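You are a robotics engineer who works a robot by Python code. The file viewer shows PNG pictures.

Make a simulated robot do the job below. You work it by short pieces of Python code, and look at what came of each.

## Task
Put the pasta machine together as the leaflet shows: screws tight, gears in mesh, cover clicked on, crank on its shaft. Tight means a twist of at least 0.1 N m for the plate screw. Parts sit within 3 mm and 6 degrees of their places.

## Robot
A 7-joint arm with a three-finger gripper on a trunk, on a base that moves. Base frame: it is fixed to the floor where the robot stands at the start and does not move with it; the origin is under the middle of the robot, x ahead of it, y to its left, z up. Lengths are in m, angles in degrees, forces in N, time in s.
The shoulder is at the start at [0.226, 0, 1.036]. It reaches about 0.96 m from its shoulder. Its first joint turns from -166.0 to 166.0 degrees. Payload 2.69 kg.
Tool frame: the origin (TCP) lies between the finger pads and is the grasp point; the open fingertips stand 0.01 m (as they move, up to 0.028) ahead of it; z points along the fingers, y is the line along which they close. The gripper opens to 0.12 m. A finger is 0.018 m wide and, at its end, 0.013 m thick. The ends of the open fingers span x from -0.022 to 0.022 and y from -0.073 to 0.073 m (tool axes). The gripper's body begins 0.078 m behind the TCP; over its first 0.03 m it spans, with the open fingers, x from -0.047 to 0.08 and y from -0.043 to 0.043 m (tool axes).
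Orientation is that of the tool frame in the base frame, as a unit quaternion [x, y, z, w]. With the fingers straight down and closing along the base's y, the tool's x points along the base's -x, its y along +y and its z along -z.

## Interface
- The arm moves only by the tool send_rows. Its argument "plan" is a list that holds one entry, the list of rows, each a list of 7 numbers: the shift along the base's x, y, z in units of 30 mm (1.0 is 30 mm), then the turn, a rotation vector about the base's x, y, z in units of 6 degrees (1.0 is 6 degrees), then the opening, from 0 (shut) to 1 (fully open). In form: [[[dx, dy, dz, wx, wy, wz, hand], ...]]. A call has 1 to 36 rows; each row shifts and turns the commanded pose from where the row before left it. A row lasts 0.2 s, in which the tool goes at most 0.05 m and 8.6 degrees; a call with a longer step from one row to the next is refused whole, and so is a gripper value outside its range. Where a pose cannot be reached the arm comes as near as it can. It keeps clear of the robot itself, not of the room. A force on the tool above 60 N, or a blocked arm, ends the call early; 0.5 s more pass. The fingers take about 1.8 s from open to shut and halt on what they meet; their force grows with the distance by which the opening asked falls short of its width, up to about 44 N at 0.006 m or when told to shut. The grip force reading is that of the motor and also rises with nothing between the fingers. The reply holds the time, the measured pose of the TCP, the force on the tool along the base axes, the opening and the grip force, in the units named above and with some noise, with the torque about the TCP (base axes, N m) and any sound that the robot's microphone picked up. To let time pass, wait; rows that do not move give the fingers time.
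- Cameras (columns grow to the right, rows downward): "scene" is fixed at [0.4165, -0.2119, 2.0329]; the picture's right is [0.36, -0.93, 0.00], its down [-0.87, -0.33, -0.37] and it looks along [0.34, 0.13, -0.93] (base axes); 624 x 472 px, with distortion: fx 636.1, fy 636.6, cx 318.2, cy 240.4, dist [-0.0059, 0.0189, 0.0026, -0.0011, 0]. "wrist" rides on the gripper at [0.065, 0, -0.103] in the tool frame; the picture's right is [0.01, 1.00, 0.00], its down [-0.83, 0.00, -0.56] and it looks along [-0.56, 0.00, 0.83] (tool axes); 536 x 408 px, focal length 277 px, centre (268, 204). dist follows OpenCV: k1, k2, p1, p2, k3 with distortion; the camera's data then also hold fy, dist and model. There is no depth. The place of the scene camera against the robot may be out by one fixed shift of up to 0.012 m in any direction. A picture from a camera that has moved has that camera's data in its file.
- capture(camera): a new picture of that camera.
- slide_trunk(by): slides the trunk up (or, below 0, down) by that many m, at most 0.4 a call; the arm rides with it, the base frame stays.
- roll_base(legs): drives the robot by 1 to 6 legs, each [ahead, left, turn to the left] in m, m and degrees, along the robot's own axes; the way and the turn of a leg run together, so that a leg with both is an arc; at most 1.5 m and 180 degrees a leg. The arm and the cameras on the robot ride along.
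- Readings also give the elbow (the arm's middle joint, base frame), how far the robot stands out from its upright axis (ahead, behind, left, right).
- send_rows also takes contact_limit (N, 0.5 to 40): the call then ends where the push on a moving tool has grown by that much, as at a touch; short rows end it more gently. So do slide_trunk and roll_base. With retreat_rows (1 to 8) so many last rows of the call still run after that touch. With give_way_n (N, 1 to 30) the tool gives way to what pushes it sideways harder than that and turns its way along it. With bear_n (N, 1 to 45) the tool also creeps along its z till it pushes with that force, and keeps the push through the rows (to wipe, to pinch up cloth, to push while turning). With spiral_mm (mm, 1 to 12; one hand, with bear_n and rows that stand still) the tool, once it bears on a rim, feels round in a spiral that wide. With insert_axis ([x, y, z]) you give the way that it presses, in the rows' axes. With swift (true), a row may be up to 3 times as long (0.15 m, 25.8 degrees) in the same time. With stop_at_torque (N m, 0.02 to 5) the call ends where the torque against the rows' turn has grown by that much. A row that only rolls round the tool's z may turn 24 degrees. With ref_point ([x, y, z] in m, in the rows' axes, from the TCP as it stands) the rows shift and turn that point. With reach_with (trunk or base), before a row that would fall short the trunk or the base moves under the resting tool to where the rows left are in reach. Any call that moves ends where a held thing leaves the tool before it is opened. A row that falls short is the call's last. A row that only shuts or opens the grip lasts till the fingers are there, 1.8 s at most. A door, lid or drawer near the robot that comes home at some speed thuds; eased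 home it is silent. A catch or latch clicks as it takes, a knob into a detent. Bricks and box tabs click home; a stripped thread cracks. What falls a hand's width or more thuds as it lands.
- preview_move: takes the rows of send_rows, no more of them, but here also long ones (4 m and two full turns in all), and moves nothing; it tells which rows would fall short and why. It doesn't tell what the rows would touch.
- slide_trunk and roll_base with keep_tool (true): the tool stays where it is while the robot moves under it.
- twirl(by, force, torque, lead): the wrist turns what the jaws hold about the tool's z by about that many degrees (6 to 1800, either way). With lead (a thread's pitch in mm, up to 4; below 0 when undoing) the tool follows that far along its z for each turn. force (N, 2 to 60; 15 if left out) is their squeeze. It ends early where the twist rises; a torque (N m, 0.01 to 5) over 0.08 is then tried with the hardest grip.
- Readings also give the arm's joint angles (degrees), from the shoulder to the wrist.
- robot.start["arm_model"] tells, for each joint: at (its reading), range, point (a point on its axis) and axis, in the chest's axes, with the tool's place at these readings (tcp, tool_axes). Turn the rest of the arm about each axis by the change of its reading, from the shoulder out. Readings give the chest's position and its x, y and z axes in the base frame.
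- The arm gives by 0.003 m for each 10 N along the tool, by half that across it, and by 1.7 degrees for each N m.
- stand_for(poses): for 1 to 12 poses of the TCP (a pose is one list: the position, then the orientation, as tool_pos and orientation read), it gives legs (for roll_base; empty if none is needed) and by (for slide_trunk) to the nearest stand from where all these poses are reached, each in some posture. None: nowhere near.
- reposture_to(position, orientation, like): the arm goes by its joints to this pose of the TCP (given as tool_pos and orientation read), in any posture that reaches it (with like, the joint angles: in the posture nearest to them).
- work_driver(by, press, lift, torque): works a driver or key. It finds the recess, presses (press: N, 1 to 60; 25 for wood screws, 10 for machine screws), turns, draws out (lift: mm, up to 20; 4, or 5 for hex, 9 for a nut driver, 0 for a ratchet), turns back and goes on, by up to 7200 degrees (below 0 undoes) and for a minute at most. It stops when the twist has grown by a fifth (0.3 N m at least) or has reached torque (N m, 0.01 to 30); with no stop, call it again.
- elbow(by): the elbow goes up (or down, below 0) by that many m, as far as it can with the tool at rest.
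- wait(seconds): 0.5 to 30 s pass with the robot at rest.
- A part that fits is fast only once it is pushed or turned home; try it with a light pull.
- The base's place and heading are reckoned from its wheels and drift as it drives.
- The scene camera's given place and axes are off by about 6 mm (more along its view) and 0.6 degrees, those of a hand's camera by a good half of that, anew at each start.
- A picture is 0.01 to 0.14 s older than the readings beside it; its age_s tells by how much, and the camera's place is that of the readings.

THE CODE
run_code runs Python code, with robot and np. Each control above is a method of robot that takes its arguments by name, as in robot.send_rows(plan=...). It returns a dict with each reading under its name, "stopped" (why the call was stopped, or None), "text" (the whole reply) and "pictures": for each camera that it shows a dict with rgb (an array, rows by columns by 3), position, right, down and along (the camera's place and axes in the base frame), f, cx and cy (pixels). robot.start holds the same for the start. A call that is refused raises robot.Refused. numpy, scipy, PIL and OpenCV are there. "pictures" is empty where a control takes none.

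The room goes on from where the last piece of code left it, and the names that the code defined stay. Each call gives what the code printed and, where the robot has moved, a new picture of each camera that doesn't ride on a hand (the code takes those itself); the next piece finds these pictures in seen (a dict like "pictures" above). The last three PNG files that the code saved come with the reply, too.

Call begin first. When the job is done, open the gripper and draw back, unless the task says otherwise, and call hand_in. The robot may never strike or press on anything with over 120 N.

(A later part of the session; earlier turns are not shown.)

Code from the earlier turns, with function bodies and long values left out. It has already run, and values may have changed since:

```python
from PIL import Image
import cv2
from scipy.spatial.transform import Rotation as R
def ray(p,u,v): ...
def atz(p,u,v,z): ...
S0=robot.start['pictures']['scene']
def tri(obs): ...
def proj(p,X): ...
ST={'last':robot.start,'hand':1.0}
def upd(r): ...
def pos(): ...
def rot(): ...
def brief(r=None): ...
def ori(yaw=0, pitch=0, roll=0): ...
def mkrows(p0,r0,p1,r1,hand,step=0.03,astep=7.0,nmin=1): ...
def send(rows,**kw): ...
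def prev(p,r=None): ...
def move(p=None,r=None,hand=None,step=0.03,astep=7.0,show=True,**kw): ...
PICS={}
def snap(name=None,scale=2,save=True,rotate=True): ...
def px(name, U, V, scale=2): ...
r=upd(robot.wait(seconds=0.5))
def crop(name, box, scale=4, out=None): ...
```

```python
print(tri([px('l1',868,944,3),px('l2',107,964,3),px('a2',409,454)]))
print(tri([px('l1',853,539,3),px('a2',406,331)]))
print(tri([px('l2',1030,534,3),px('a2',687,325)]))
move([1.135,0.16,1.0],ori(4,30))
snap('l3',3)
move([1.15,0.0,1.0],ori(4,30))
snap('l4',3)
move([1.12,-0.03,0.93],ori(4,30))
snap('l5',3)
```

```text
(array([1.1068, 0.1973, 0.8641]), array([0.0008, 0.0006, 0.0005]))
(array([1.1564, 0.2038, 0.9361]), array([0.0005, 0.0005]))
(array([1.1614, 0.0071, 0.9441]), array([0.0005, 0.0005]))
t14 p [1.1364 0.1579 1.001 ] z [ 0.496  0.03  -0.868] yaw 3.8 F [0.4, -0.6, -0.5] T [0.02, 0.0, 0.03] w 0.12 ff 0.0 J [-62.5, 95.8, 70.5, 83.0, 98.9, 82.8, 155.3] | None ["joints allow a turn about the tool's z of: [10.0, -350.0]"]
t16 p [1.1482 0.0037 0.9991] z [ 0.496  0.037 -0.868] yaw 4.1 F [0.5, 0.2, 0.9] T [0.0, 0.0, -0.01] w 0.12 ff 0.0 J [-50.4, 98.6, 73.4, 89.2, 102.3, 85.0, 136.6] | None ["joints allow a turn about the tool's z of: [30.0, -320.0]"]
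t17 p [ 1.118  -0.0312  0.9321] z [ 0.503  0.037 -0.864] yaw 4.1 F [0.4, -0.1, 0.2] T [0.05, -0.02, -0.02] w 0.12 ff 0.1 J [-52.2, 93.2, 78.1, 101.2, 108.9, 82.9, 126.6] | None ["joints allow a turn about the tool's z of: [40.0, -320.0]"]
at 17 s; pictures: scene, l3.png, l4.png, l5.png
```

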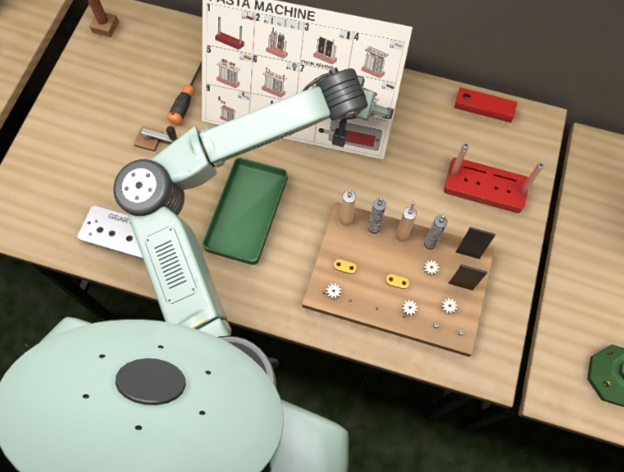

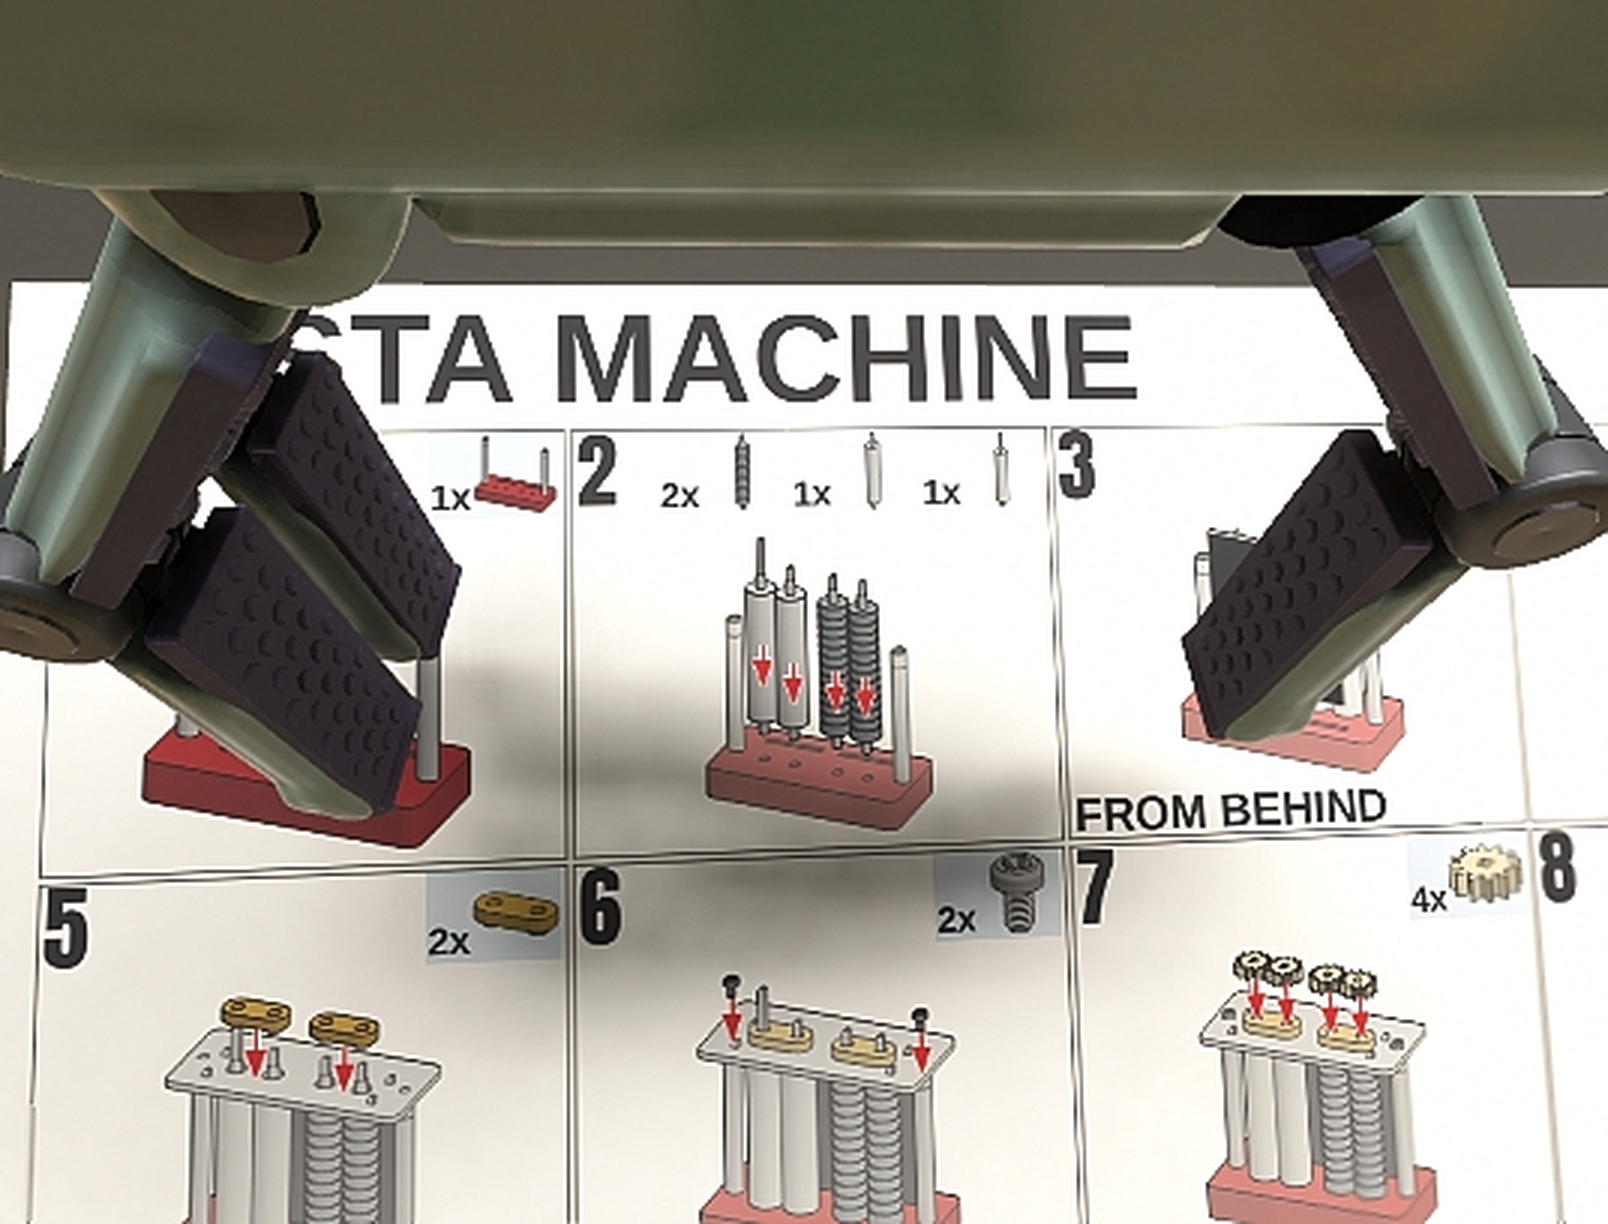

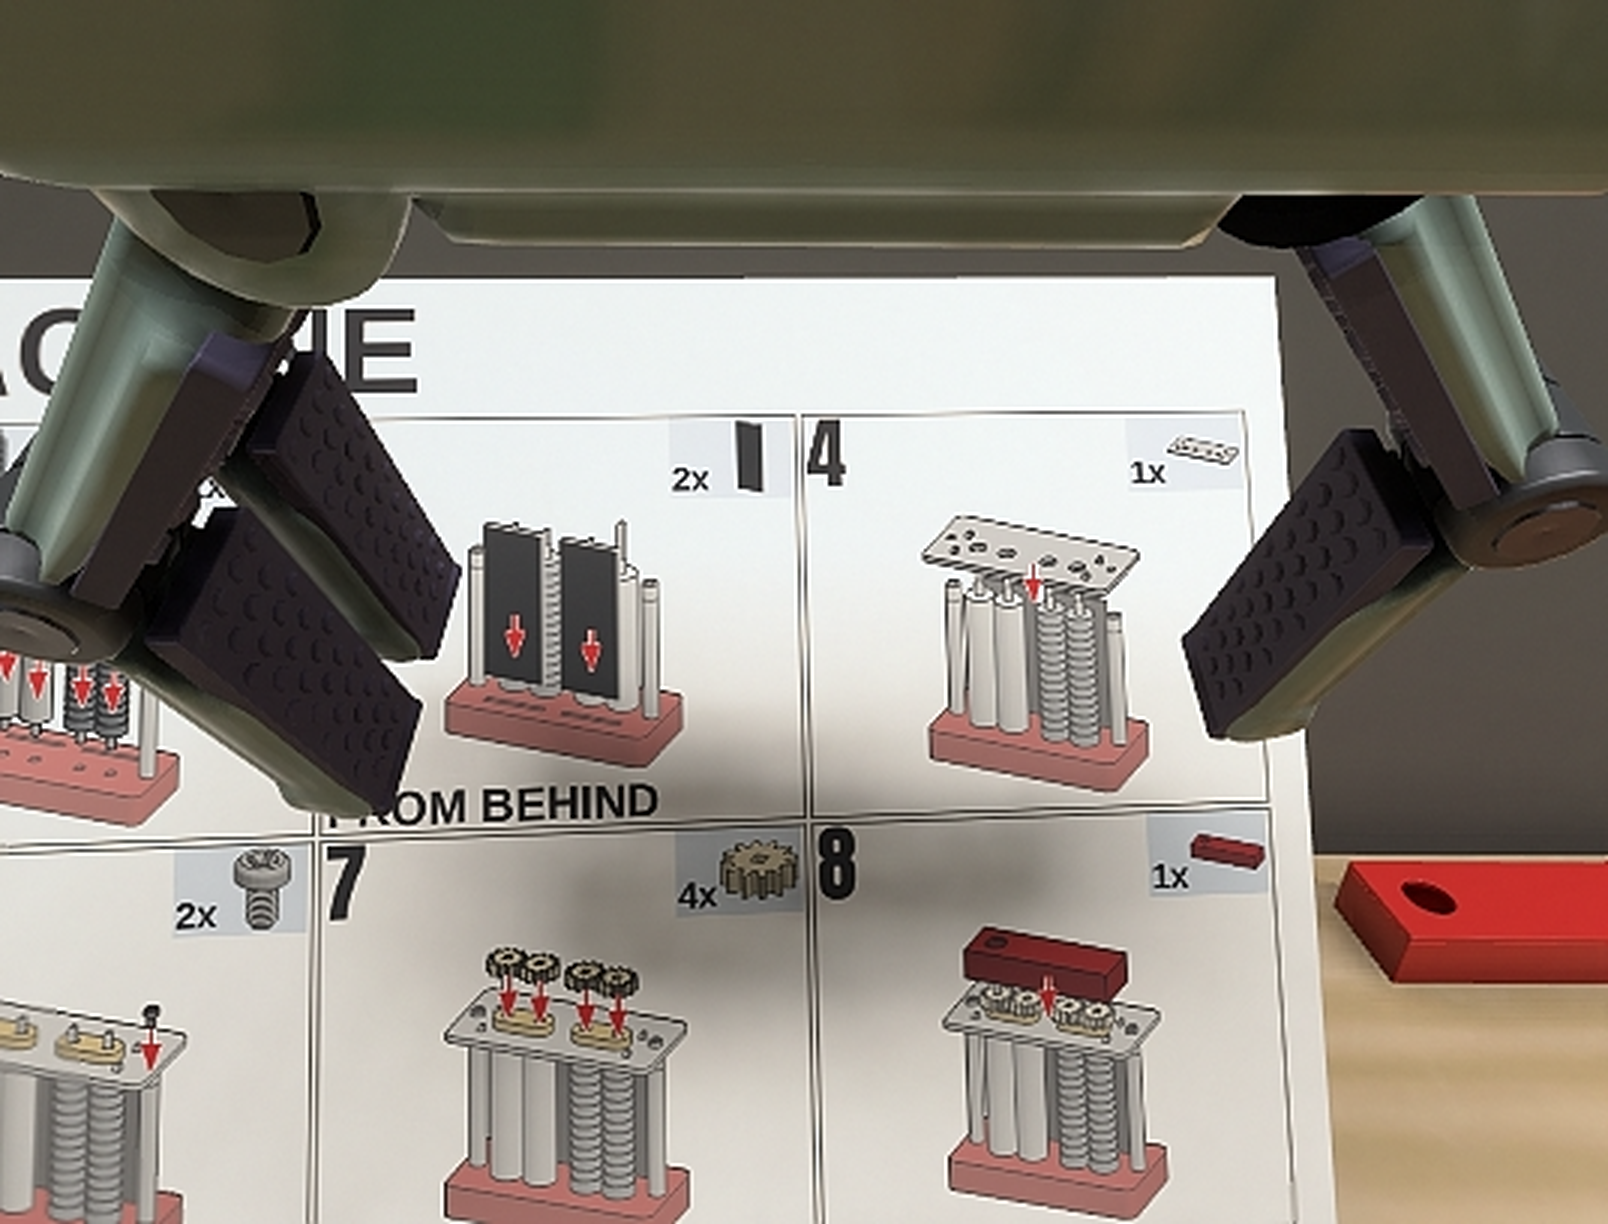

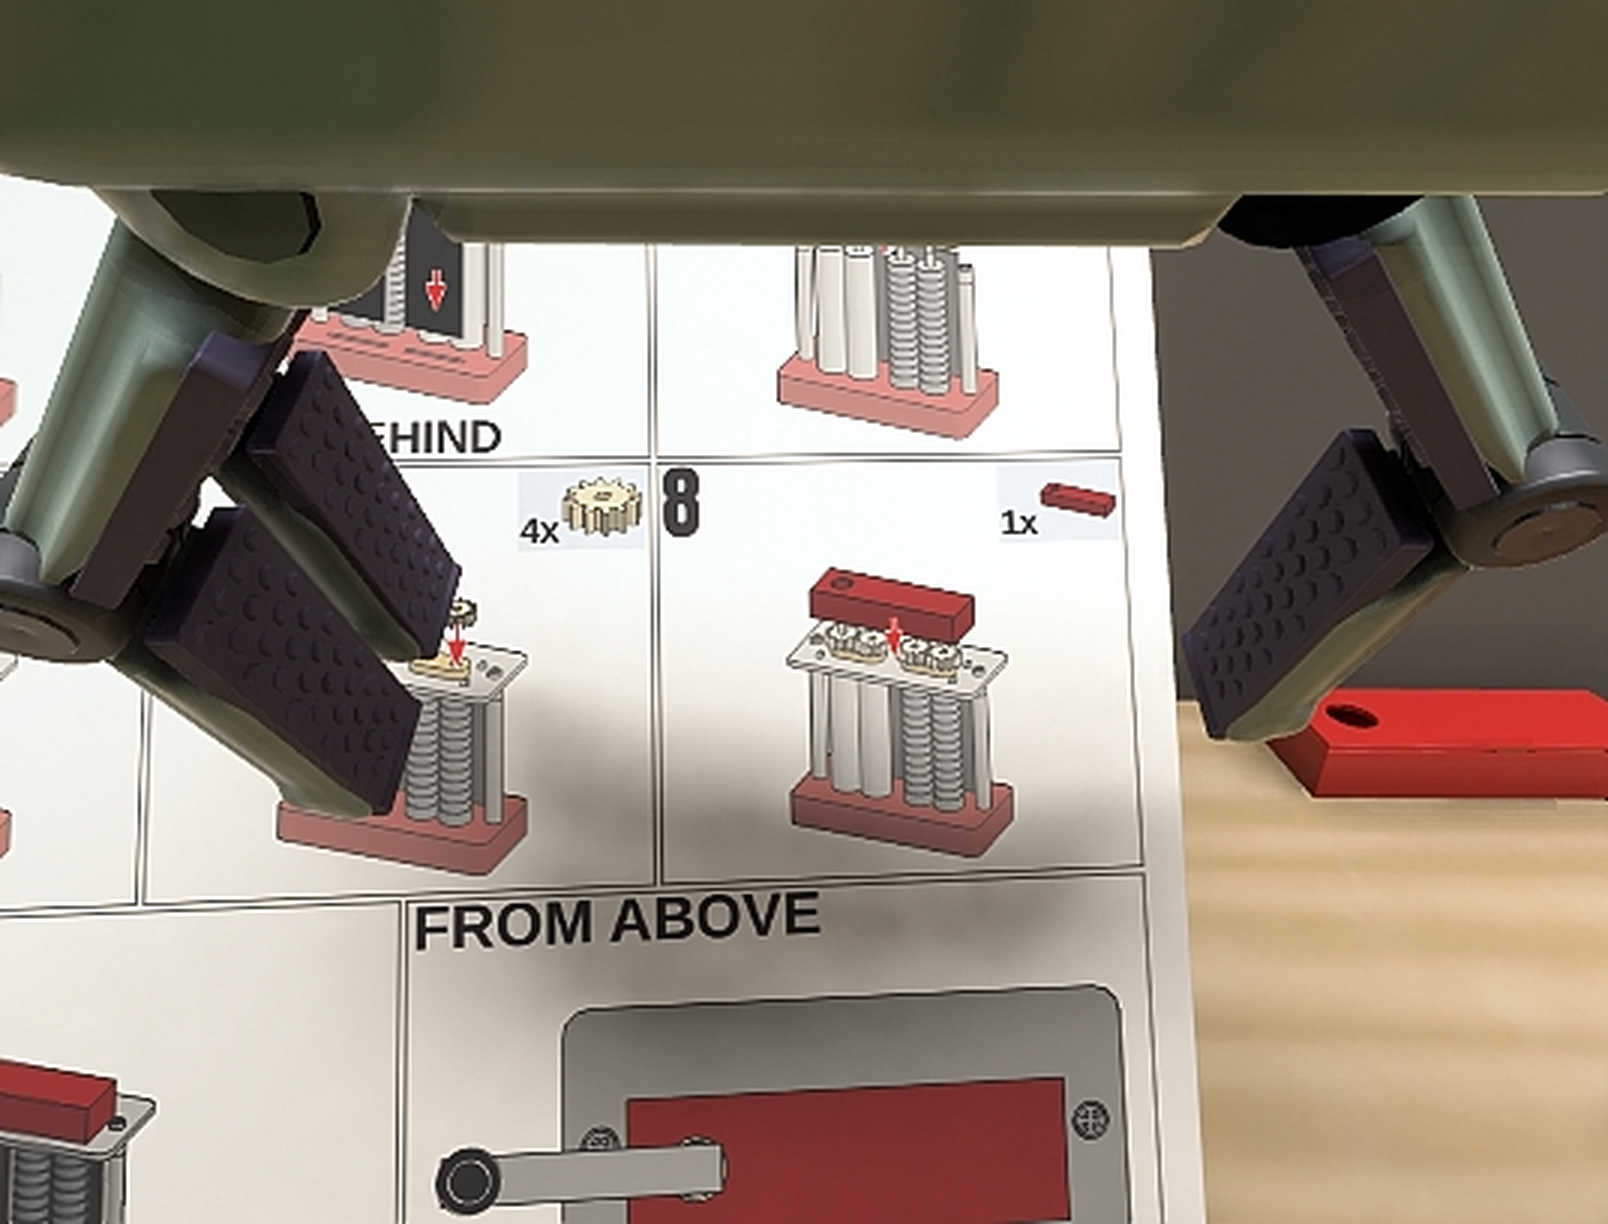

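```python
print(repr(PICS['l5']['position'].tolist()),PICS['l5']['right'].tolist(),PICS['l5']['age_s'])
def settle(t=0.5):
    return upd(robot.wait(seconds=t))
def spin(r,a): return r*R.from_euler('z',a,degrees=True)
views=[([1.03,0.05,1.0],ori(4,30)),([1.03,0.10,1.0],ori(-20,25)),([1.03,0.12,1.0],ori(30,25)),([1.05,0.1,1.02],ori(4,5)),([1.03,0.1,0.98],ori(4,50)),
 ([1.03,0.05,0.98],spin(ori(4,45),-40)),([1.03,0.03,0.98],spin(ori(4,55),-80)),([1.03,0.08,1.0],spin(ori(4,65),-120)),([1.0,0.1,1.0],spin(ori(4,45),-30)),([1.03,0.15,1.0],spin(ori(4,40),25))]
for i,(p,r) in enumerate(views):
    t=prev(p,r)
    if 'every row' not in t: print(i,t); continue
    move(p,r); settle(); snap('c%d'%i,save=False)
def sheet(names,out='sheet',cols=4,scale=1):
    rows=(len(names)+cols-1)//cols
    im=Image.new('RGB',(int(536*scale)*cols,int(408*scale)*rows))
    for i,n in enumerate(names):
        im.paste(Image.fromarray(PICS[n]['rgb']).rotate(180).resize((int(536*scale),int(408*scale)),Image.LANCZOS),(int(536*scale)*(i%cols),int(408*scale)*(i//cols)))
    im.save(out+'.png')
sheet([n for n in PICS if n.startswith('c')])
```

```text
[1.0108, -0.0404, 0.9868] [-0.077, 0.997, -0.0015] 0.052
t18 p [1.0308 0.0526 0.9989] z [ 0.5    0.031 -0.866] yaw 3.9 F [0.2, 0.0, -0.2] T [0.04, 0.03, 0.01] w 0.12 ff 0.0 J [-69.1, 94.8, 67.8, 112.5, 99.2, 88.3, 132.7] | None ["joints allow a turn about the tool's z of: [40.0, -310.0]"]
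t20 p [1.0283 0.1003 0.9927] z [ 0.395 -0.145 -0.907] yaw -19.9 F [-0.1, -0.6, -0.3] T [-0.01, 0.0, -0.01] w 0.12 ff 0.1 J [-72.5, 91.2, 65.6, 102.7, 88.3, 89.0, 168.6] | None ["joints allow a turn about the tool's z of: [0.0, -340.0]"]
t23 p [1.0315 0.1183 1.0008] z [ 0.372  0.211 -0.904] yaw 30.1 F [1.1, 0.3, -1.0] T [0.01, 0.0, -0.02] w 0.12 ff 0.1 J [-68.8, 99.5, 71.2, 104.8, 99.2, 95.5, 114.4] | None ["joints allow a turn about the tool's z of: [50.0, -290.0]"]
t25 p [1.0485 0.0994 1.0217] z [ 0.082  0.007 -0.997] yaw 3.8 F [0.1, 0.2, -0.1] T [-0.02, -0.02, 0.03] w 0.12 ff 0.1 J [-58.0, 103.9, 73.0, 80.7, 80.9, 104.5, 150.1] | None ["joints allow a turn about the tool's z of: [20.0, -330.0]"]
t27 p [1.032  0.102  0.9792] z [ 0.769  0.06  -0.637] yaw 4.4 F [-0.7, -1.0, 0.4] T [0.0, -0.01, -0.03] w 0.12 ff 0.0 J [-83.4, 88.0, 73.6, 125.7, 119.2, 69.9, 130.5] | None ["joints allow a turn about the tool's z of: [50.0, -350.0]"]
t30 p [1.028  0.0491 0.9799] z [ 0.704  0.042 -0.709] yaw 34.3 F [0.0, -0.3, 0.6] T [0.03, -0.01, 0.0] w 0.12 ff 0.1 J [-73.8, 84.9, 68.1, 125.3, 117.3, 83.3, 88.7] | None ["joints allow a turn about the tool's z of: [90.0, -290.0]"]
t32 p [1.0298 0.0292 0.9806] z [ 0.816  0.062 -0.575] yaw 77.4 F [0.6, -0.3, -0.9] T [0.01, -0.03, 0.0] w 0.12 ff 0.1 J [-71.3, 73.6, 66.6, 132.0, 133.7, 86.5, 48.2] | None ["joints allow a turn about the tool's z of: [150.0, -260.0]"]
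t34 p [1.0308 0.08   0.9987] z [ 0.905  0.065 -0.42 ] yaw 148.4 F [-0.1, -0.2, 0.8] T [0.0, 0.0, -0.02] w 0.12 ff 0.1 J [-74.2, 57.7, 59.2, 133.8, 143.0, 83.1, 24.3] | None ["joints allow a turn about the tool's z of: [170.0, -230.0]"]
t38 p [0.9997 0.1014 1.0009] z [ 0.697  0.051 -0.715] yaw 26.3 F [0.5, 0.2, 0.4] T [0.03, 0.03, -0.02] w 0.12 ff 0.0 J [-82.4, 86.6, 64.8, 125.8, 110.1, 81.3, 105.0] | None ["joints allow a turn about the tool's z of: [70.0, -290.0]"]
t41 p [1.0303 0.1484 1.0003] z [ 0.645  0.036 -0.763] yaw -16.1 F [0.2, -0.7, 0.7] T [0.02, 0.0, 0.0] w 0.12 ff 0.0 J [-82.9, 92.6, 68.8, 113.9, 102.2, 75.4, 168.6] | None ["joints allow a turn about the tool's z of: [0.0, -360.0]"]
at 41 s; pictures: scene
```

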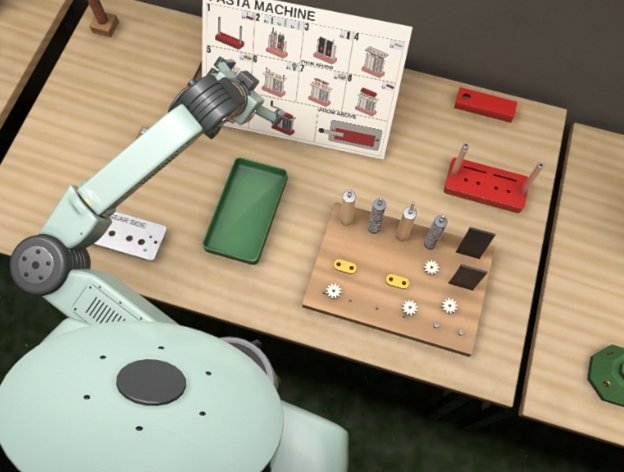

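```python
import os
print(os.listdir('.'))
sheet([n for n in PICS if n.startswith('c')],cols=4,scale=0.75)
# mask of the open gripper
mask=np.full((408,536),255,np.uint8)
m2=np.full((816,1072),255,np.uint8)
cv2.fillPoly(m2,[np.array([(0,0),(1072,0),(1072,400),(980,400),(860,510),(795,505),(775,420),(880,270),(850,180),(280,180),(215,230),(320,375),(300,450),(275,555),(200,560),(60,460),(0,460)])],0)
mask=cv2.resize(m2[::-1,::-1],(536,408),interpolation=cv2.INTER_NEAREST)
names=['a2','l1','l2','l3','l4','l5']+['c%d'%i for i in range(10)]
sift=cv2.SIFT_create(contrastThreshold=0.02)
FE={}
for n in names:
    g=cv2.cvtColor(PICS[n]['rgb'],cv2.COLOR_RGB2GRAY)
    g2=cv2.resize(g,None,fx=2,fy=2,interpolation=cv2.INTER_CUBIC)
    k,d=sift.detectAndCompute(g2,cv2.resize(mask,None,fx=2,fy=2,interpolation=cv2.INTER_NEAREST))
    FE[n]=(np.array([q.pt for q in k]),d); print(n,len(k),end='; ')
print(cv2.__version__)
for n in names:
    p=PICS[n]; Rc=np.array([p['right'],p['down'],p['along']]).T; Rt=R.from_quat(p['tq']).as_matrix()
    print(n,Rt.T@(p['position']-p['tp']),R.from_matrix(Rt.T@Rc).as_rotvec(degrees=True))
```

```text
['l1.png', 'a1.png', 'now.json', '.link', 'a2.png', 'l2.png', '.new', 'l3.png', '.mark', 's.png', 'w.png', 'sheet.png', '.shown', 'l.png', 'printed.txt', 'l4.png', 'pics', 'l5.png']
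a2 2811; l1 2794; l2 2924; l3 3526; l4 3074; l5 2019; c0 3078; c1 4739; c2 4516; c3 2618; c4 3792; c5 4997; c6 4249; c7 4284; c8 5328; c9 5199; 4.12.0
a2 [ 0.0657 -0.0007 -0.1005] [-26.6096 -26.3334  86.8437]
l1 [ 0.0656 -0.0015 -0.1023] [-26.411  -26.3239  86.8953]
l2 [ 0.0663 -0.     -0.103 ] [-26.316  -26.402   86.8378]
l3 [ 0.066  -0.0017 -0.102 ] [-26.5194 -26.3313  86.9764]
l4 [ 0.0646 -0.0014 -0.1037] [-26.622  -26.4979  86.8734]
l5 [ 0.0653 -0.0015 -0.1015] [-26.5492 -26.3218  86.776 ]
c0 [ 0.0647 -0.0004 -0.1026] [-26.5848 -26.4201  86.9085]
c1 [ 0.0633 -0.0005 -0.1023] [-26.7431 -26.3275  86.8507]
c2 [ 0.0657 -0.0001 -0.103 ] [-26.5938 -26.402   86.909 ]
c3 [ 0.0643  0.     -0.1017] [-26.4049 -26.411   87.015 ]
c4 [ 0.0658 -0.0003 -0.1034] [-26.5743 -26.4029  86.8213]
c5 [ 0.0661 -0.0014 -0.1028] [-26.5616 -26.191   86.7348]
c6 [ 0.0648 -0.0008 -0.1038] [-26.4253 -26.2678  86.8567]
c7 [ 0.0643 -0.0017 -0.1034] [-26.4988 -26.3231  86.9968]
c8 [ 0.0655 -0.0009 -0.1038] [-26.3925 -26.4181  86.9581]
c9 [ 0.0649 -0.0019 -0.1028] [-26.2784 -26.3519  87.0273]
at 41 s; pictures: sheet.png
```

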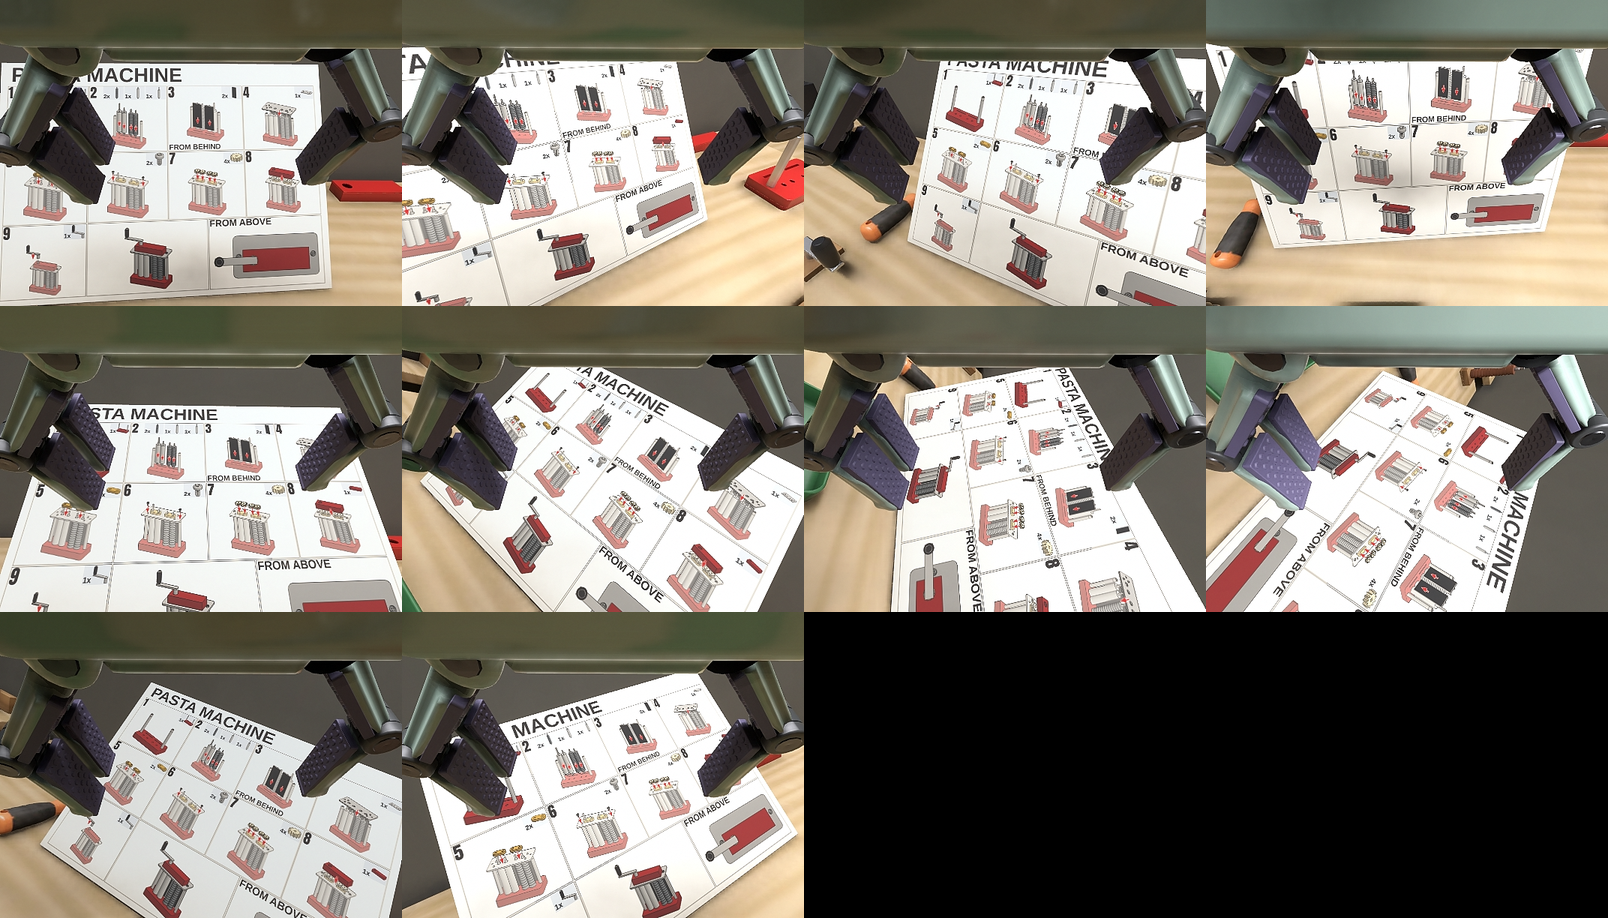

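```python
from scipy.optimize import least_squares
bf=cv2.BFMatcher()
PAIRS=[]
for i,a in enumerate(names):
    for j,b in enumerate(names):
        if j<=i: continue
        m=bf.knnMatch(FE[a][1],FE[b][1],k=2)
        g=[x for x,y in m if x.distance<0.72*y.distance]
        if len(g)<20: continue
        A=np.array([FE[a][0][x.queryIdx] for x in g]);B=np.array([FE[b][0][x.trainIdx] for x in g])
        H,inl=cv2.findHomography(A,B,cv2.RANSAC,1.5)
        if H is None or inl.sum()<30: continue
        inl=inl[:,0]>0; A=A[inl];B=B[inl]
        s=np.random.permutation(len(A))[:60]
        # 2x picture -> raw pixel (index coordinates); SIFT's own upsampling adds 0.25
        PAIRS.append((a,b,(A[s]-0.25+0.5)/2-0.5,(B[s]-0.25+0.5)/2-0.5))
print(len(PAIRS))
def camRT(p): 
    M=np.array([p['right'],p['down'],p['along']]).T
    return R.from_matrix(M).as_matrix(),np.array(p['position'])
def toolcam(p):
    Rt=R.from_quat(p['tq']).as_matrix(); return Rt@R.from_rotvec([-26.5,-26.36,86.89],degrees=True).as_matrix(), p['tp']+Rt@np.array([0.065,-0.0008,-0.1028])
def resid(x,src,free=False,intr=False):
    dR=R.from_rotvec(x[0:3]).as_matrix(); dt=x[3:6]
    n=np.array([-1,x[6],x[7]]); n=n/np.linalg.norm(n); d=x[8]
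    f,cx,cy,k1=277.4+x[9]*intr,268+x[10]*intr,204+x[11]*intr,x[12]*intr
    P={}
    for i,k in enumerate(names):
        Rc,t=src(PICS[k]); Rr=Rc@dR; tt=t+Rc@dt
        if free:
            e=x[13+6*i:19+6*i]; Rr=R.from_rotvec(e[:3]).as_matrix()@Rr; tt=tt+e[3:]
        P[k]=(Rr,tt)
    out=[]
    def onplane(k,A):
        q=np.c_[(A[:,0]-cx)/f,(A[:,1]-cy)/f]; q=q*(1+k1*(q**2).sum(1))[:,None]
        r=np.c_[q,np.ones(len(A))]@P[k][0].T; s=(d-P[k][1]@n)/(r@n); return P[k][1]+r*s[:,None]
    for a,b,A,B in PAIRS:
        out.append(((onplane(a,A)-onplane(b,B))*1000).ravel())
    if free:
        e=x[13:].reshape(-1,6); out.append((e[:,:3]/np.radians(0.1)*0.5).ravel()); out.append((e[:,3:]/0.0007*0.5).ravel())
    out.append(x[9:13]*1e-3)
    return np.concatenate(out)
n0=np.array([-1,-0.07,0.6]);n0/=np.linalg.norm(n0)
x0=np.r_[np.zeros(6),-0.07,0.6,n0@np.array([1.1564,0.2038,0.9361]),0,0,0,0]
for nm,src in (('cam',camRT),('tool',toolcam)):
  for intr in (False,True):
    s=least_squares(resid,x0,args=(src,False,intr),loss='soft_l1',x_scale='jac')
    print(nm,intr,'rms',np.sqrt(np.mean(s.fun**2)),np.degrees(s.x[:3]),s.x[3:])
```

```text
116
cam False rms 0.8126175906460652 [-0.1525  0.0706 -0.4125] [ 0.0021  0.003  -0.002  -0.1411  0.5829 -0.5401  0.      0.      0.      0.    ]
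cam True rms 0.8036821992991516 [-0.1593  0.2464 -0.4152] [ 0.0021  0.0031 -0.0006 -0.1425  0.5833 -0.5399 -1.5654  1.0269  0.1405  0.0038]
tool False rms 0.7154784709314097 [-0.1124  0.1562 -0.285 ] [ 0.001   0.0033 -0.0027 -0.1319  0.5857 -0.5368  0.      0.      0.      0.    ]
tool True rms 0.6834713608377805 [ 0.0342 -0.1194 -0.2894] [ 0.0006  0.003  -0.0022 -0.1305  0.5873 -0.5351  0.0494 -1.9369 -0.9539  0.0023]
at 41 s; pictures: none, as the robot has not moved
```

```python
T=[];C=[]
for i in range(8):
    r=settle(); c=robot.capture(camera='wrist'); w=c['pictures']['wrist']
    print(r['tool_pos'],r['orientation'],w['position'],w['along'],w['right'],[k for k in c if k not in('text','pictures','stopped')])
for nm,src in (('cam',camRT),('tool',toolcam)):
    s=least_squares(resid,np.r_[x0,np.zeros(6*len(names))],args=(src,True,True),loss='soft_l1',x_scale='jac',max_nfev=30)
    print(nm,'rms',np.sqrt(np.mean(s.fun**2)),np.degrees(s.x[:3]),s.x[3:13])
    e=s.x[13:].reshape(-1,6); print(np.c_[np.degrees(e[:,:3]),e[:,3:]*1000].round(2))
```

```text
[1.0301, 0.1485, 1.0002] [0.173, 0.923, 0.083, 0.334] [0.9166 0.1668 1.0397] [ 0.9353 -0.1734 -0.3083] [0.2602 0.9278 0.2674] ['taken']
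[1.0301, 0.1485, 1.0002] [0.173, 0.923, 0.083, 0.334] [0.9166 0.1668 1.0397] [ 0.9353 -0.1733 -0.3083] [0.2601 0.9278 0.2673] ['taken']
[1.0301, 0.1485, 1.0002] [0.173, 0.923, 0.083, 0.334] [0.9166 0.1668 1.0397] [ 0.9353 -0.1733 -0.3083] [0.2601 0.9279 0.2673] ['taken']
[1.0301, 0.1485, 1.0002] [0.173, 0.923, 0.083, 0.334] [0.9166 0.1668 1.0397] [ 0.9353 -0.1734 -0.3083] [0.2602 0.9278 0.2673] ['taken']
[1.0301, 0.1485, 1.0002] [0.173, 0.923, 0.083, 0.334] [0.9166 0.1668 1.0397] [ 0.9353 -0.1734 -0.3083] [0.2601 0.9278 0.2673] ['taken']
[1.0301, 0.1485, 1.0002] [0.173, 0.923, 0.083, 0.334] [0.9166 0.1668 1.0397] [ 0.9353 -0.1734 -0.3083] [0.2602 0.9278 0.2674] ['taken']
[1.0301, 0.1485, 1.0002] [0.173, 0.923, 0.083, 0.334] [0.9166 0.1669 1.0397] [ 0.9353 -0.1734 -0.3083] [0.2601 0.9278 0.2674] ['taken']
[1.0301, 0.1485, 1.0002] [0.173, 0.923, 0.083, 0.334] [0.9166 0.1669 1.0397] [ 0.9353 -0.1734 -0.3083] [0.2601 0.9278 0.2674] ['taken']
cam rms 0.1782982360073139 [-0.2304 -0.0023 -0.1676] [ 0.0013  0.0018  0.0008 -0.1342  0.5822 -0.5392  0.1057 -0.5579 -0.4895 -0.0002]
[[-0.01 -0.02 -0.04  1.27  0.63  0.05]
 [-0.08  0.03 -0.12 -0.42 -1.38  0.87]
 [ 0.03 -0.01  0.07  0.06  0.16  1.1 ]
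 [-0.14 -0.   -0.02 -1.48 -0.26  1.  ]
 [ 0.04  0.01  0.06 -2.02  1.96 -0.74]
 [ 0.09 -0.06 -0.02 -1.54  2.24  1.03]
 [ 0.04  0.05  0.04 -0.83  0.32 -0.61]
 [-0.02  0.07  0.01 -0.68 -0.43 -0.73]
 [-0.04  0.06 -0.03  1.59 -1.09  0.13]
 [ 0.01 -0.04  0.01  0.17  0.09 -0.36]
 [-0.    0.02 -0.11  0.64 -1.39  0.31]
 [ 0.09  0.   -0.01  0.25  1.1   0.15]
 [-0.02  0.04  0.02  1.01  0.89 -0.57]
 [-0.04 -0.01  0.   -0.07 -0.77 -0.57]
 [-0.01 -0.01  0.01  1.   -0.91 -0.64]
 [-0.01 -0.1   0.06  0.34 -0.14 -0.03]]
tool rms 0.17845409874623702 [-0.2341  0.0291 -0.1142] [ 0.0009  0.0022  0.0001 -0.1352  0.5825 -0.5387  0.2235 -0.5774 -0.437  -0.0001]
[[ 0.02 -0.02  0.05  1.6   0.88 -1.61]
 [-0.11  0.11 -0.12 -0.41 -1.74  0.41]
 [-0.11  0.07  0.04 -0.97  0.97  0.72]
 [-0.06  0.03 -0.04 -1.53 -0.92  0.09]
 [ 0.05 -0.13  0.05 -1.64  1.44  0.45]
 [ 0.03 -0.05  0.07 -0.79  1.73 -0.22]
 [ 0.08 -0.02  0.04 -0.36  0.81 -0.35]
 [ 0.04 -0.06  0.14  1.27 -0.58 -0.14]
 [ 0.05  0.01 -0.01  0.64 -0.66  0.29]
 [-0.02  0.   -0.08  0.87  0.99 -1.13]
 [-0.03 -0.05 -0.08 -0.07 -0.77  0.44]
 [-0.01  0.06  0.16  0.08 -0.09 -0.11]
 [-0.08  0.01  0.01  0.5   0.61  0.  ]
 [ 0.08 -0.01 -0.02 -0.05 -0.26  0.33]
 [ 0.01 -0.04 -0.1   0.18 -1.25  0.05]
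 [ 0.06  0.1  -0.07  0.42 -0.9   0.1 ]]
at 45 s; pictures: scene
```

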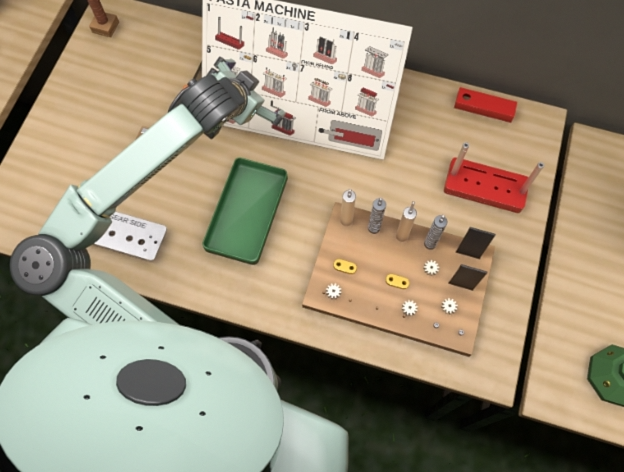

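```python
CMD={'p':pos(),'r':rot()}
HIST=[]
def sync():
    CMD['p']=pos(); CMD['r']=rot(); HIST.clear(); HIST.append(np.zeros(6))
def note_err():
    HIST.append(np.r_[pos()-CMD['p'],(rot()*CMD['r'].inv()).as_rotvec(degrees=True)])
def send(rows,**kw):
    rows=[[float(x) for x in r] for r in rows]
    for i in range(0,len(rows),36):
        ch=rows[i:i+36]
        r=upd(robot.send_rows(plan=[ch],**kw))
        if r['stopped'] or any(k in kw for k in('bear_n','give_way_n','ref_point')):
            sync()
            if r['stopped']: break
        else:
            for q in ch:
                CMD['p']=CMD['p']+np.array(q[:3])*0.03; CMD['r']=R.from_rotvec(np.array(q[3:6])*6,degrees=True)*CMD['r']
            note_err()
    return r
def move(p=None,r=None,hand=None,step=0.03,astep=7.0,show=True,pad=0,**kw):
    if hand is not None: ST['hand']=hand
    p=CMD['p'] if p is None else np.array(p,float); r=CMD['r'] if r is None else r
    rows=mkrows(CMD['p'],CMD['r'],p,r,ST['hand'],step,astep)+[[0,0,0,0,0,0,ST['hand']]]*pad
    res=send(rows,**kw)
    if show: brief(); 
    return res
def snap(name=None,scale=2,save=True,rotate=True):
    c=robot.capture(camera='wrist'); w=dict(c['pictures']['wrist'])
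    w['tp']=np.array(ST['last']['tool_pos']); w['tq']=np.array(ST['last']['orientation']); w['J']=ST['last']['joint angles']
    w['cp']=CMD['p'].copy(); w['cr']=CMD['r']; w['gw']=ST['last']['grip_width']
    if name:
        PICS[name]=w
        if save:
            im=Image.fromarray(w['rgb']).resize((536*scale,408*scale),Image.LANCZOS)
            if rotate: im=im.rotate(180)
            im.save(name+'.png')
    return w
sync()
views=[([1.03,0.1,1.0],ori(4,30)),([1.04,0.1,1.0],ori(4,30)),([1.03,0.1,1.0],ori(4,30)),([1.03,0.11,1.0],ori(4,30)),([1.03,0.1,1.0],ori(4,30)),([1.03,0.1,0.96],ori(4,30)),([1.03,0.1,1.0],ori(4,30)),
([1.07,0.05,0.97],ori(4,20)),([1.0,0.18,1.0],ori(14,30)),([1.03,0.03,0.98],spin(ori(4,55),-80)),([1.03,0.08,1.0],spin(ori(4,65),-120)),([1.05,0.05,0.98],spin(ori(4,45),-40)),([1.03,0.1,1.0],ori(4,30))]
for i,(p,r) in enumerate(views):
    move(p,r,show=False,pad=3); snap('d%d'%i,save=False); print((HIST[-1]*[1000,1000,1000,1,1,1]).round(2))
```

```text
[0.9  0.9  1.   0.42 0.44 0.15]
[1.9  1.   0.6  0.42 0.44 0.15]
[0.4  0.5  1.8  0.42 0.33 0.15]
[ 1.    0.9  -0.1   0.42  0.44  0.15]
[1.1  0.4  0.9  0.42 0.44 0.15]
[1.8  0.5  0.6  0.3  0.44 0.12]
[ 1.8  -0.6   0.2   0.3   0.44  0.12]
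[-1.3   1.   -1.8   0.11  0.19 -0.02]
[-2.9   1.6   1.    0.03  0.11  0.04]
[ 1.1   0.8   1.3  -0.22 -0.1  -0.24]
[-0.9   0.2   2.   -0.22  0.01 -0.31]
[-0.5   1.    1.1  -0.36  0.26  0.06]
[-0.3  -0.8   2.2   0.01  0.2  -0.08]
at 66 s; pictures: scene
```

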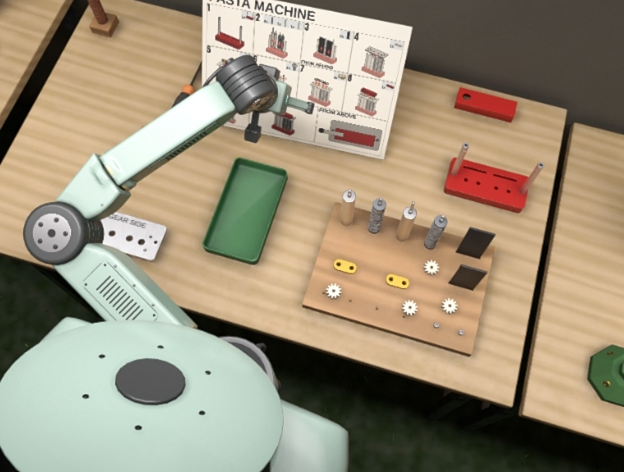

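```python
names=['l1','l2','l3','l4','c1','c2','c3','c4','c6','c7','c9']+['d%d'%i for i in range(13)]
for n in names:
    if n in FE: continue
    g=cv2.cvtColor(PICS[n]['rgb'],cv2.COLOR_RGB2GRAY)
    g2=cv2.resize(g,None,fx=2,fy=2,interpolation=cv2.INTER_CUBIC)
    k,d=sift.detectAndCompute(g2,cv2.resize(mask,None,fx=2,fy=2,interpolation=cv2.INTER_NEAREST))
    FE[n]=(np.array([q.pt for q in k]),d)
PAIRS=[]
for i,a in enumerate(names):
    for j,b in enumerate(names):
        if j<=i or (i+j)%2==0 and j-i>2: continue
        m=bf.knnMatch(FE[a][1],FE[b][1],k=2)
        g=[x for x,y in m if x.distance<0.72*y.distance]
        if len(g)<20: continue
        A=np.array([FE[a][0][x.queryIdx] for x in g]);B=np.array([FE[b][0][x.trainIdx] for x in g])
        H,inl=cv2.findHomography(A,B,cv2.RANSAC,1.5)
        if H is None or inl.sum()<30: continue
        inl=inl[:,0]>0; A=A[inl];B=B[inl]
        s=np.random.permutation(len(A))[:50]
        PAIRS.append((a,b,(A[s]-0.25+0.5)/2,(B[s]-0.25+0.5)/2))   # +0.5: pixel-centre convention with cx=268
print(len(PAIRS))
RC0=R.from_rotvec([-26.5,-26.36,86.89],degrees=True).as_matrix(); TC0=np.array([0.065,-0.0008,-0.1028])
def avgcam(p):
    a,b=camRT(p),toolcam(p)
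    return R.from_matrix([a[0],b[0]]).mean().as_matrix(),(a[1]+b[1])/2
s=least_squares(resid,np.r_[x0,np.zeros(6*len(names))],args=(avgcam,True,False),loss='soft_l1',x_scale='jac',max_nfev=25)
print('rms',np.sqrt(np.mean(s.fun**2)),np.degrees(s.x[:3]),s.x[3:9])
e=s.x[13:].reshape(-1,6); print(e.std(0))
for i,n in enumerate(names):
    if n[0]!='d': continue
    p=PICS[n]; Rc,t=avgcam(p); Rc=R.from_rotvec(e[i,:3]).as_matrix()@Rc; t=t+e[i,3:]
    Rt=Rc@RC0.T; tp=t-Rt@TC0
    cR,ct=camRT(p); ctp=ct-cR@RC0.T@TC0
    print(n,'true-cmd',((tp-p['cp'])*1000).round(1),(R.from_matrix(Rt)*p['cr'].inv()).as_rotvec(degrees=True).round(2),'true-read',((tp-p['tp'])*1000).round(1),'true-cam',((tp-ctp)*1000).round(1))
```

```text
166
rms 0.1720137379651753 [-0.1981  0.0157 -0.1618] [ 0.0008  0.0024  0.0027 -0.1351  0.5832 -0.5367]
[0.0007 0.0006 0.0007 0.0011 0.0013 0.0007]
d0 true-cmd [1.1 0.5 1.7] [0.33 0.41 0.14] true-read [ 0.2 -0.4  0.7] true-cam [ 1.1  0.3 -1. ]
d1 true-cmd [1.3 0.7 1. ] [0.35 0.36 0.07] true-read [-0.6 -0.3  0.4] true-cam [ 0.2 -0.4 -0.3]
d2 true-cmd [1.7 0.7 0.7] [0.34 0.35 0.07] true-read [ 1.3  0.2 -1.1] true-cam [-0.3 -0.6 -0.5]
d3 true-cmd [ 2.   0.9 -0.1] [0.33 0.36 0.07] true-read [1. 0. 0.] true-cam [ 0.2 -0.5 -0.1]
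d4 true-cmd [ 1.4  1.  -0.1] [0.37 0.36 0.09] true-read [ 0.3  0.6 -1. ] true-cam [ 0.  -1.4 -0.7]
d5 true-cmd [1.7 1.  0.8] [0.33 0.35 0.08] true-read [-0.1  0.5  0.2] true-cam [0.1 0.3 1.9]
d6 true-cmd [ 1.1 -0.  -0.1] [0.36 0.38 0.09] true-read [-0.7  0.6 -0.3] true-cam [-0.6  0.1 -1.4]
d7 true-cmd [-2.5  2.  -0.5] [0.25 0.15 0.  ] true-read [-1.2  1.   1.3] true-cam [-0.4  1.2  2.3]
d8 true-cmd [-2.2 -1.3  0.5] [0.04 0.08 0.02] true-read [ 0.7 -2.9 -0.5] true-cam [ 0.3 -3.1  0.8]
d9 true-cmd [0.7 1.  0.8] [-0.18 -0.11 -0.19] true-read [-0.4  0.2 -0.5] true-cam [0.2 1.8 0.3]
d10 true-cmd [-0.2 -0.1  1.2] [-0.22  0.   -0.35] true-read [ 0.7 -0.3 -0.8] true-cam [ 1.1 -0.2 -0.5]
d11 true-cmd [-0.6  1.4  0.3] [-0.34  0.15 -0.02] true-read [-0.1  0.4 -0.8] true-cam [-0.3  1.2  0. ]
d12 true-cmd [0.3 0.2 1.7] [0.08 0.38 0.04] true-read [ 0.6  1.  -0.5] true-cam [ 0.4 -0.4  0.2]
at 66 s; pictures: none, as the robot has not moved
```

```python
HE={'dR':R.from_rotvec([-0.21,0.015,-0.15],degrees=True).as_matrix(),'dt':np.array([0.0009,0.0023,0.0012])}
def cal(p):
    Rc,t=avgcam(p); Rr=Rc@HE['dR']; tt=t+Rc@HE['dt']
    return dict(position=tt,right=Rr[:,0],down=Rr[:,1],along=Rr[:,2],f=277.4,cx=267.5,cy=203.5,rgb=p['rgb'])
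def px(name,U,V,scale=2):
    # U,V: continuous coordinates in the saved (rotated, scaled) picture
    return (cal(PICS[name]),535.5-U/scale,407.5-V/scale)
def UV(name,X,scale=2):
    u,v=proj(cal(PICS[name]),X); return np.array([(535.5-u)*scale,(407.5-v)*scale])
move([0.92,-0.05,1.08],ori(4,0))
r=upd(robot.roll_base(legs=[[0.04,-0.2,0]])); print(r['text']); sync()
snap('b0')
```

```text
t68 p [ 0.9186 -0.0479  1.0801] z [-0.006  0.006 -1.   ] yaw 4.0 F [0.3, 0.5, -0.4] T [0.0, -0.01, -0.01] w 0.12 ff 0.1 J [-59.1, 114.8, 65.8, 102.1, 59.4, 106.4, 122.9] | None ["joints allow a turn about the tool's z of: [50.0, -300.0]"]
time_s: 70.2
tool_pos: [0.9599, -0.2479, 1.0794]
orientation: [-0.035, 0.999, 0.002, -0.004]
force: [0.2, -0.8, -0.2]
torque: [0.02, 0.0, 0.02]
grip_width: 0.12
finger_force: 0.1
joint angles: [-59.2, 114.7, 65.8, 102.0, 59.4, 106.4, 123.0]
elbow: [0.7316, 0.0046, 1.1971]
trunk travel left (down, up): [-0.611, 0.002]
robot x, y, heading: [0.3113, -0.2515, -0.4]
stands out: [0.7, 0.306, 0.33, 0.306]
chest position: [0.4368, -0.2525, 1.034]
chest axes: [[1.0, -0.0066, 0.0], [0.0066, 1.0, 0.0002], [0.0, -0.0002, 1.0]]
at 70 s; pictures: scene, b0.png
```

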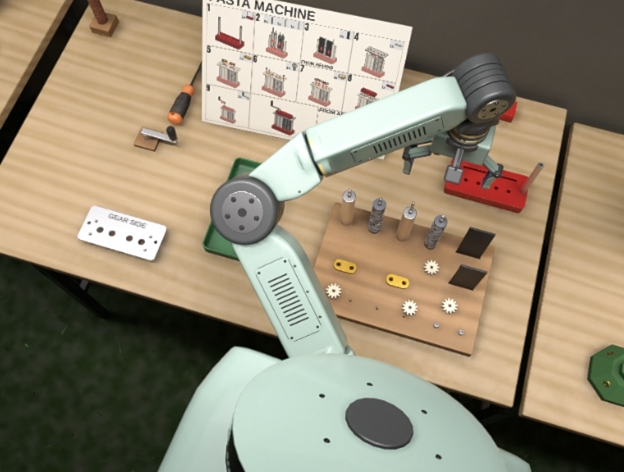

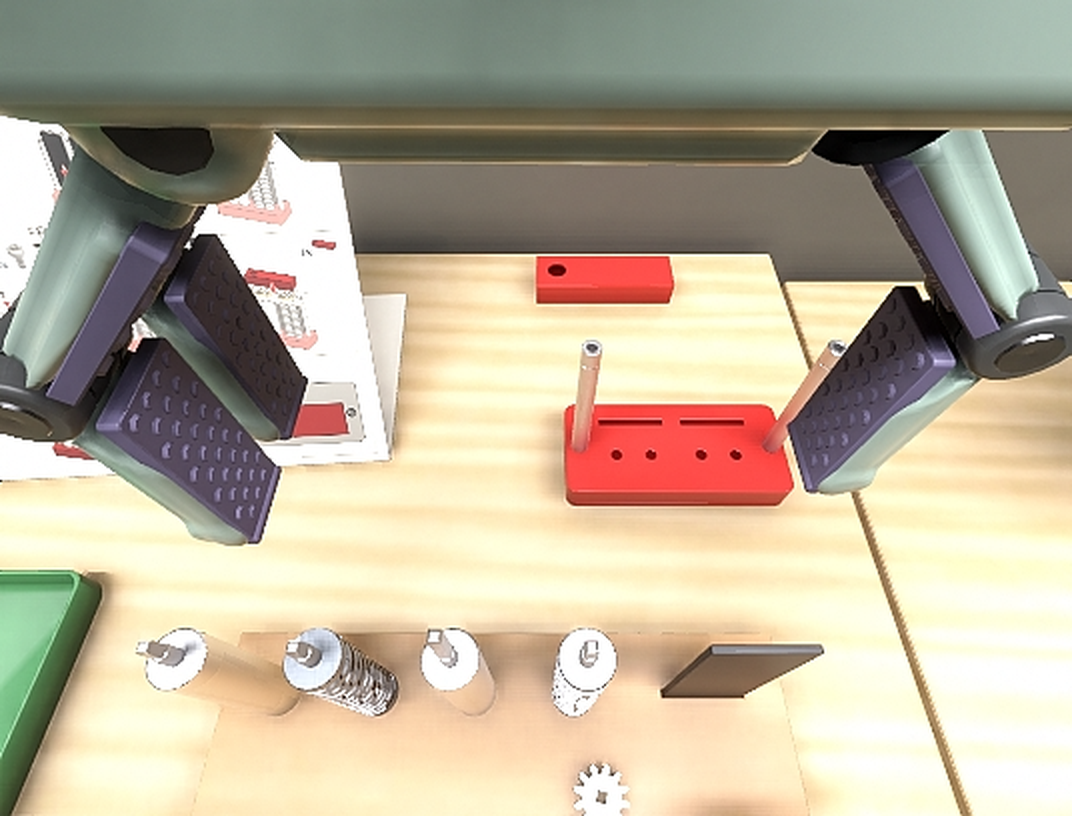

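```python
for n,(a,b) in dict(postL=((446,172),(592,347)),postR=((620,165),(836,347)),h1=((490,282),(616,455)),h4=((580,278),(736,455)),drive=((316,283),(434,637)),cut2=((420,301),(590,646))).items():
    print(n,tri([(PICS['a1'],535.5-a[0]/2,407.5-a[1]/2),px('b0',*b)]))
move([1.08,-0.33,0.99],ori(4,0),pad=2); snap('b1')
move([1.16,-0.29,0.98],ori(4,0),pad=2); snap('b2')
move([1.13,-0.37,0.97],ori(4,0),pad=2); snap('b3')
```

```text
postL (array([ 1.1249, -0.2691,  0.9132]), array([0.0012, 0.0012]))
postR (array([ 1.1362, -0.422 ,  0.913 ]), array([0.0011, 0.0011]))
h1 (array([ 1.1181, -0.2992,  0.7897]), array([0.0005, 0.0005]))
h4 (array([ 1.1247, -0.3946,  0.79  ]), array([0.0012, 0.0012]))
drive (array([ 0.9397, -0.21  ,  0.958 ]), array([0., 0.]))
cut2 (array([ 0.9448, -0.2708,  0.9374]), array([0.0003, 0.0003]))
t72 p [ 1.0803 -0.3316  0.9881] z [-0.002  0.002 -1.   ] yaw 3.9 F [0.0, -0.4, 0.0] T [-0.01, -0.04, 0.02] w 0.12 ff 0.1 J [-36.9, 109.0, 82.2, 84.5, 71.5, 99.1, 125.3] | None ['mean force: [0.42, -0.25, -0.28]', "joints allow a turn about the tool's z of: [50.0, -300.0]"]
t73 p [ 1.1581 -0.2922  0.9807] z [-0.004  0.002 -1.   ] yaw 3.9 F [0.4, -1.0, -0.3] T [0.0, 0.0, 0.0] w 0.12 ff 0.1 J [-29.9, 106.9, 86.3, 63.6, 76.2, 100.7, 140.2] | None ['mean force: [0.6, 0.13, -0.1]', "joints allow a turn about the tool's z of: [30.0, -320.0]"]
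t74 p [ 1.1286 -0.3693  0.9708] z [ 0.002  0.002 -1.   ] yaw 4.0 F [0.1, -1.1, -0.3] T [0.0, 0.0, 0.02] w 0.12 ff 0.0 J [-26.3, 106.9, 86.1, 71.0, 75.2, 99.0, 129.1] | None ['mean force: [-0.46, -0.8, 0.06]', "joints allow a turn about the tool's z of: [40.0, -310.0]"]
at 74 s; pictures: scene, b1.png, b2.png, b3.png
```

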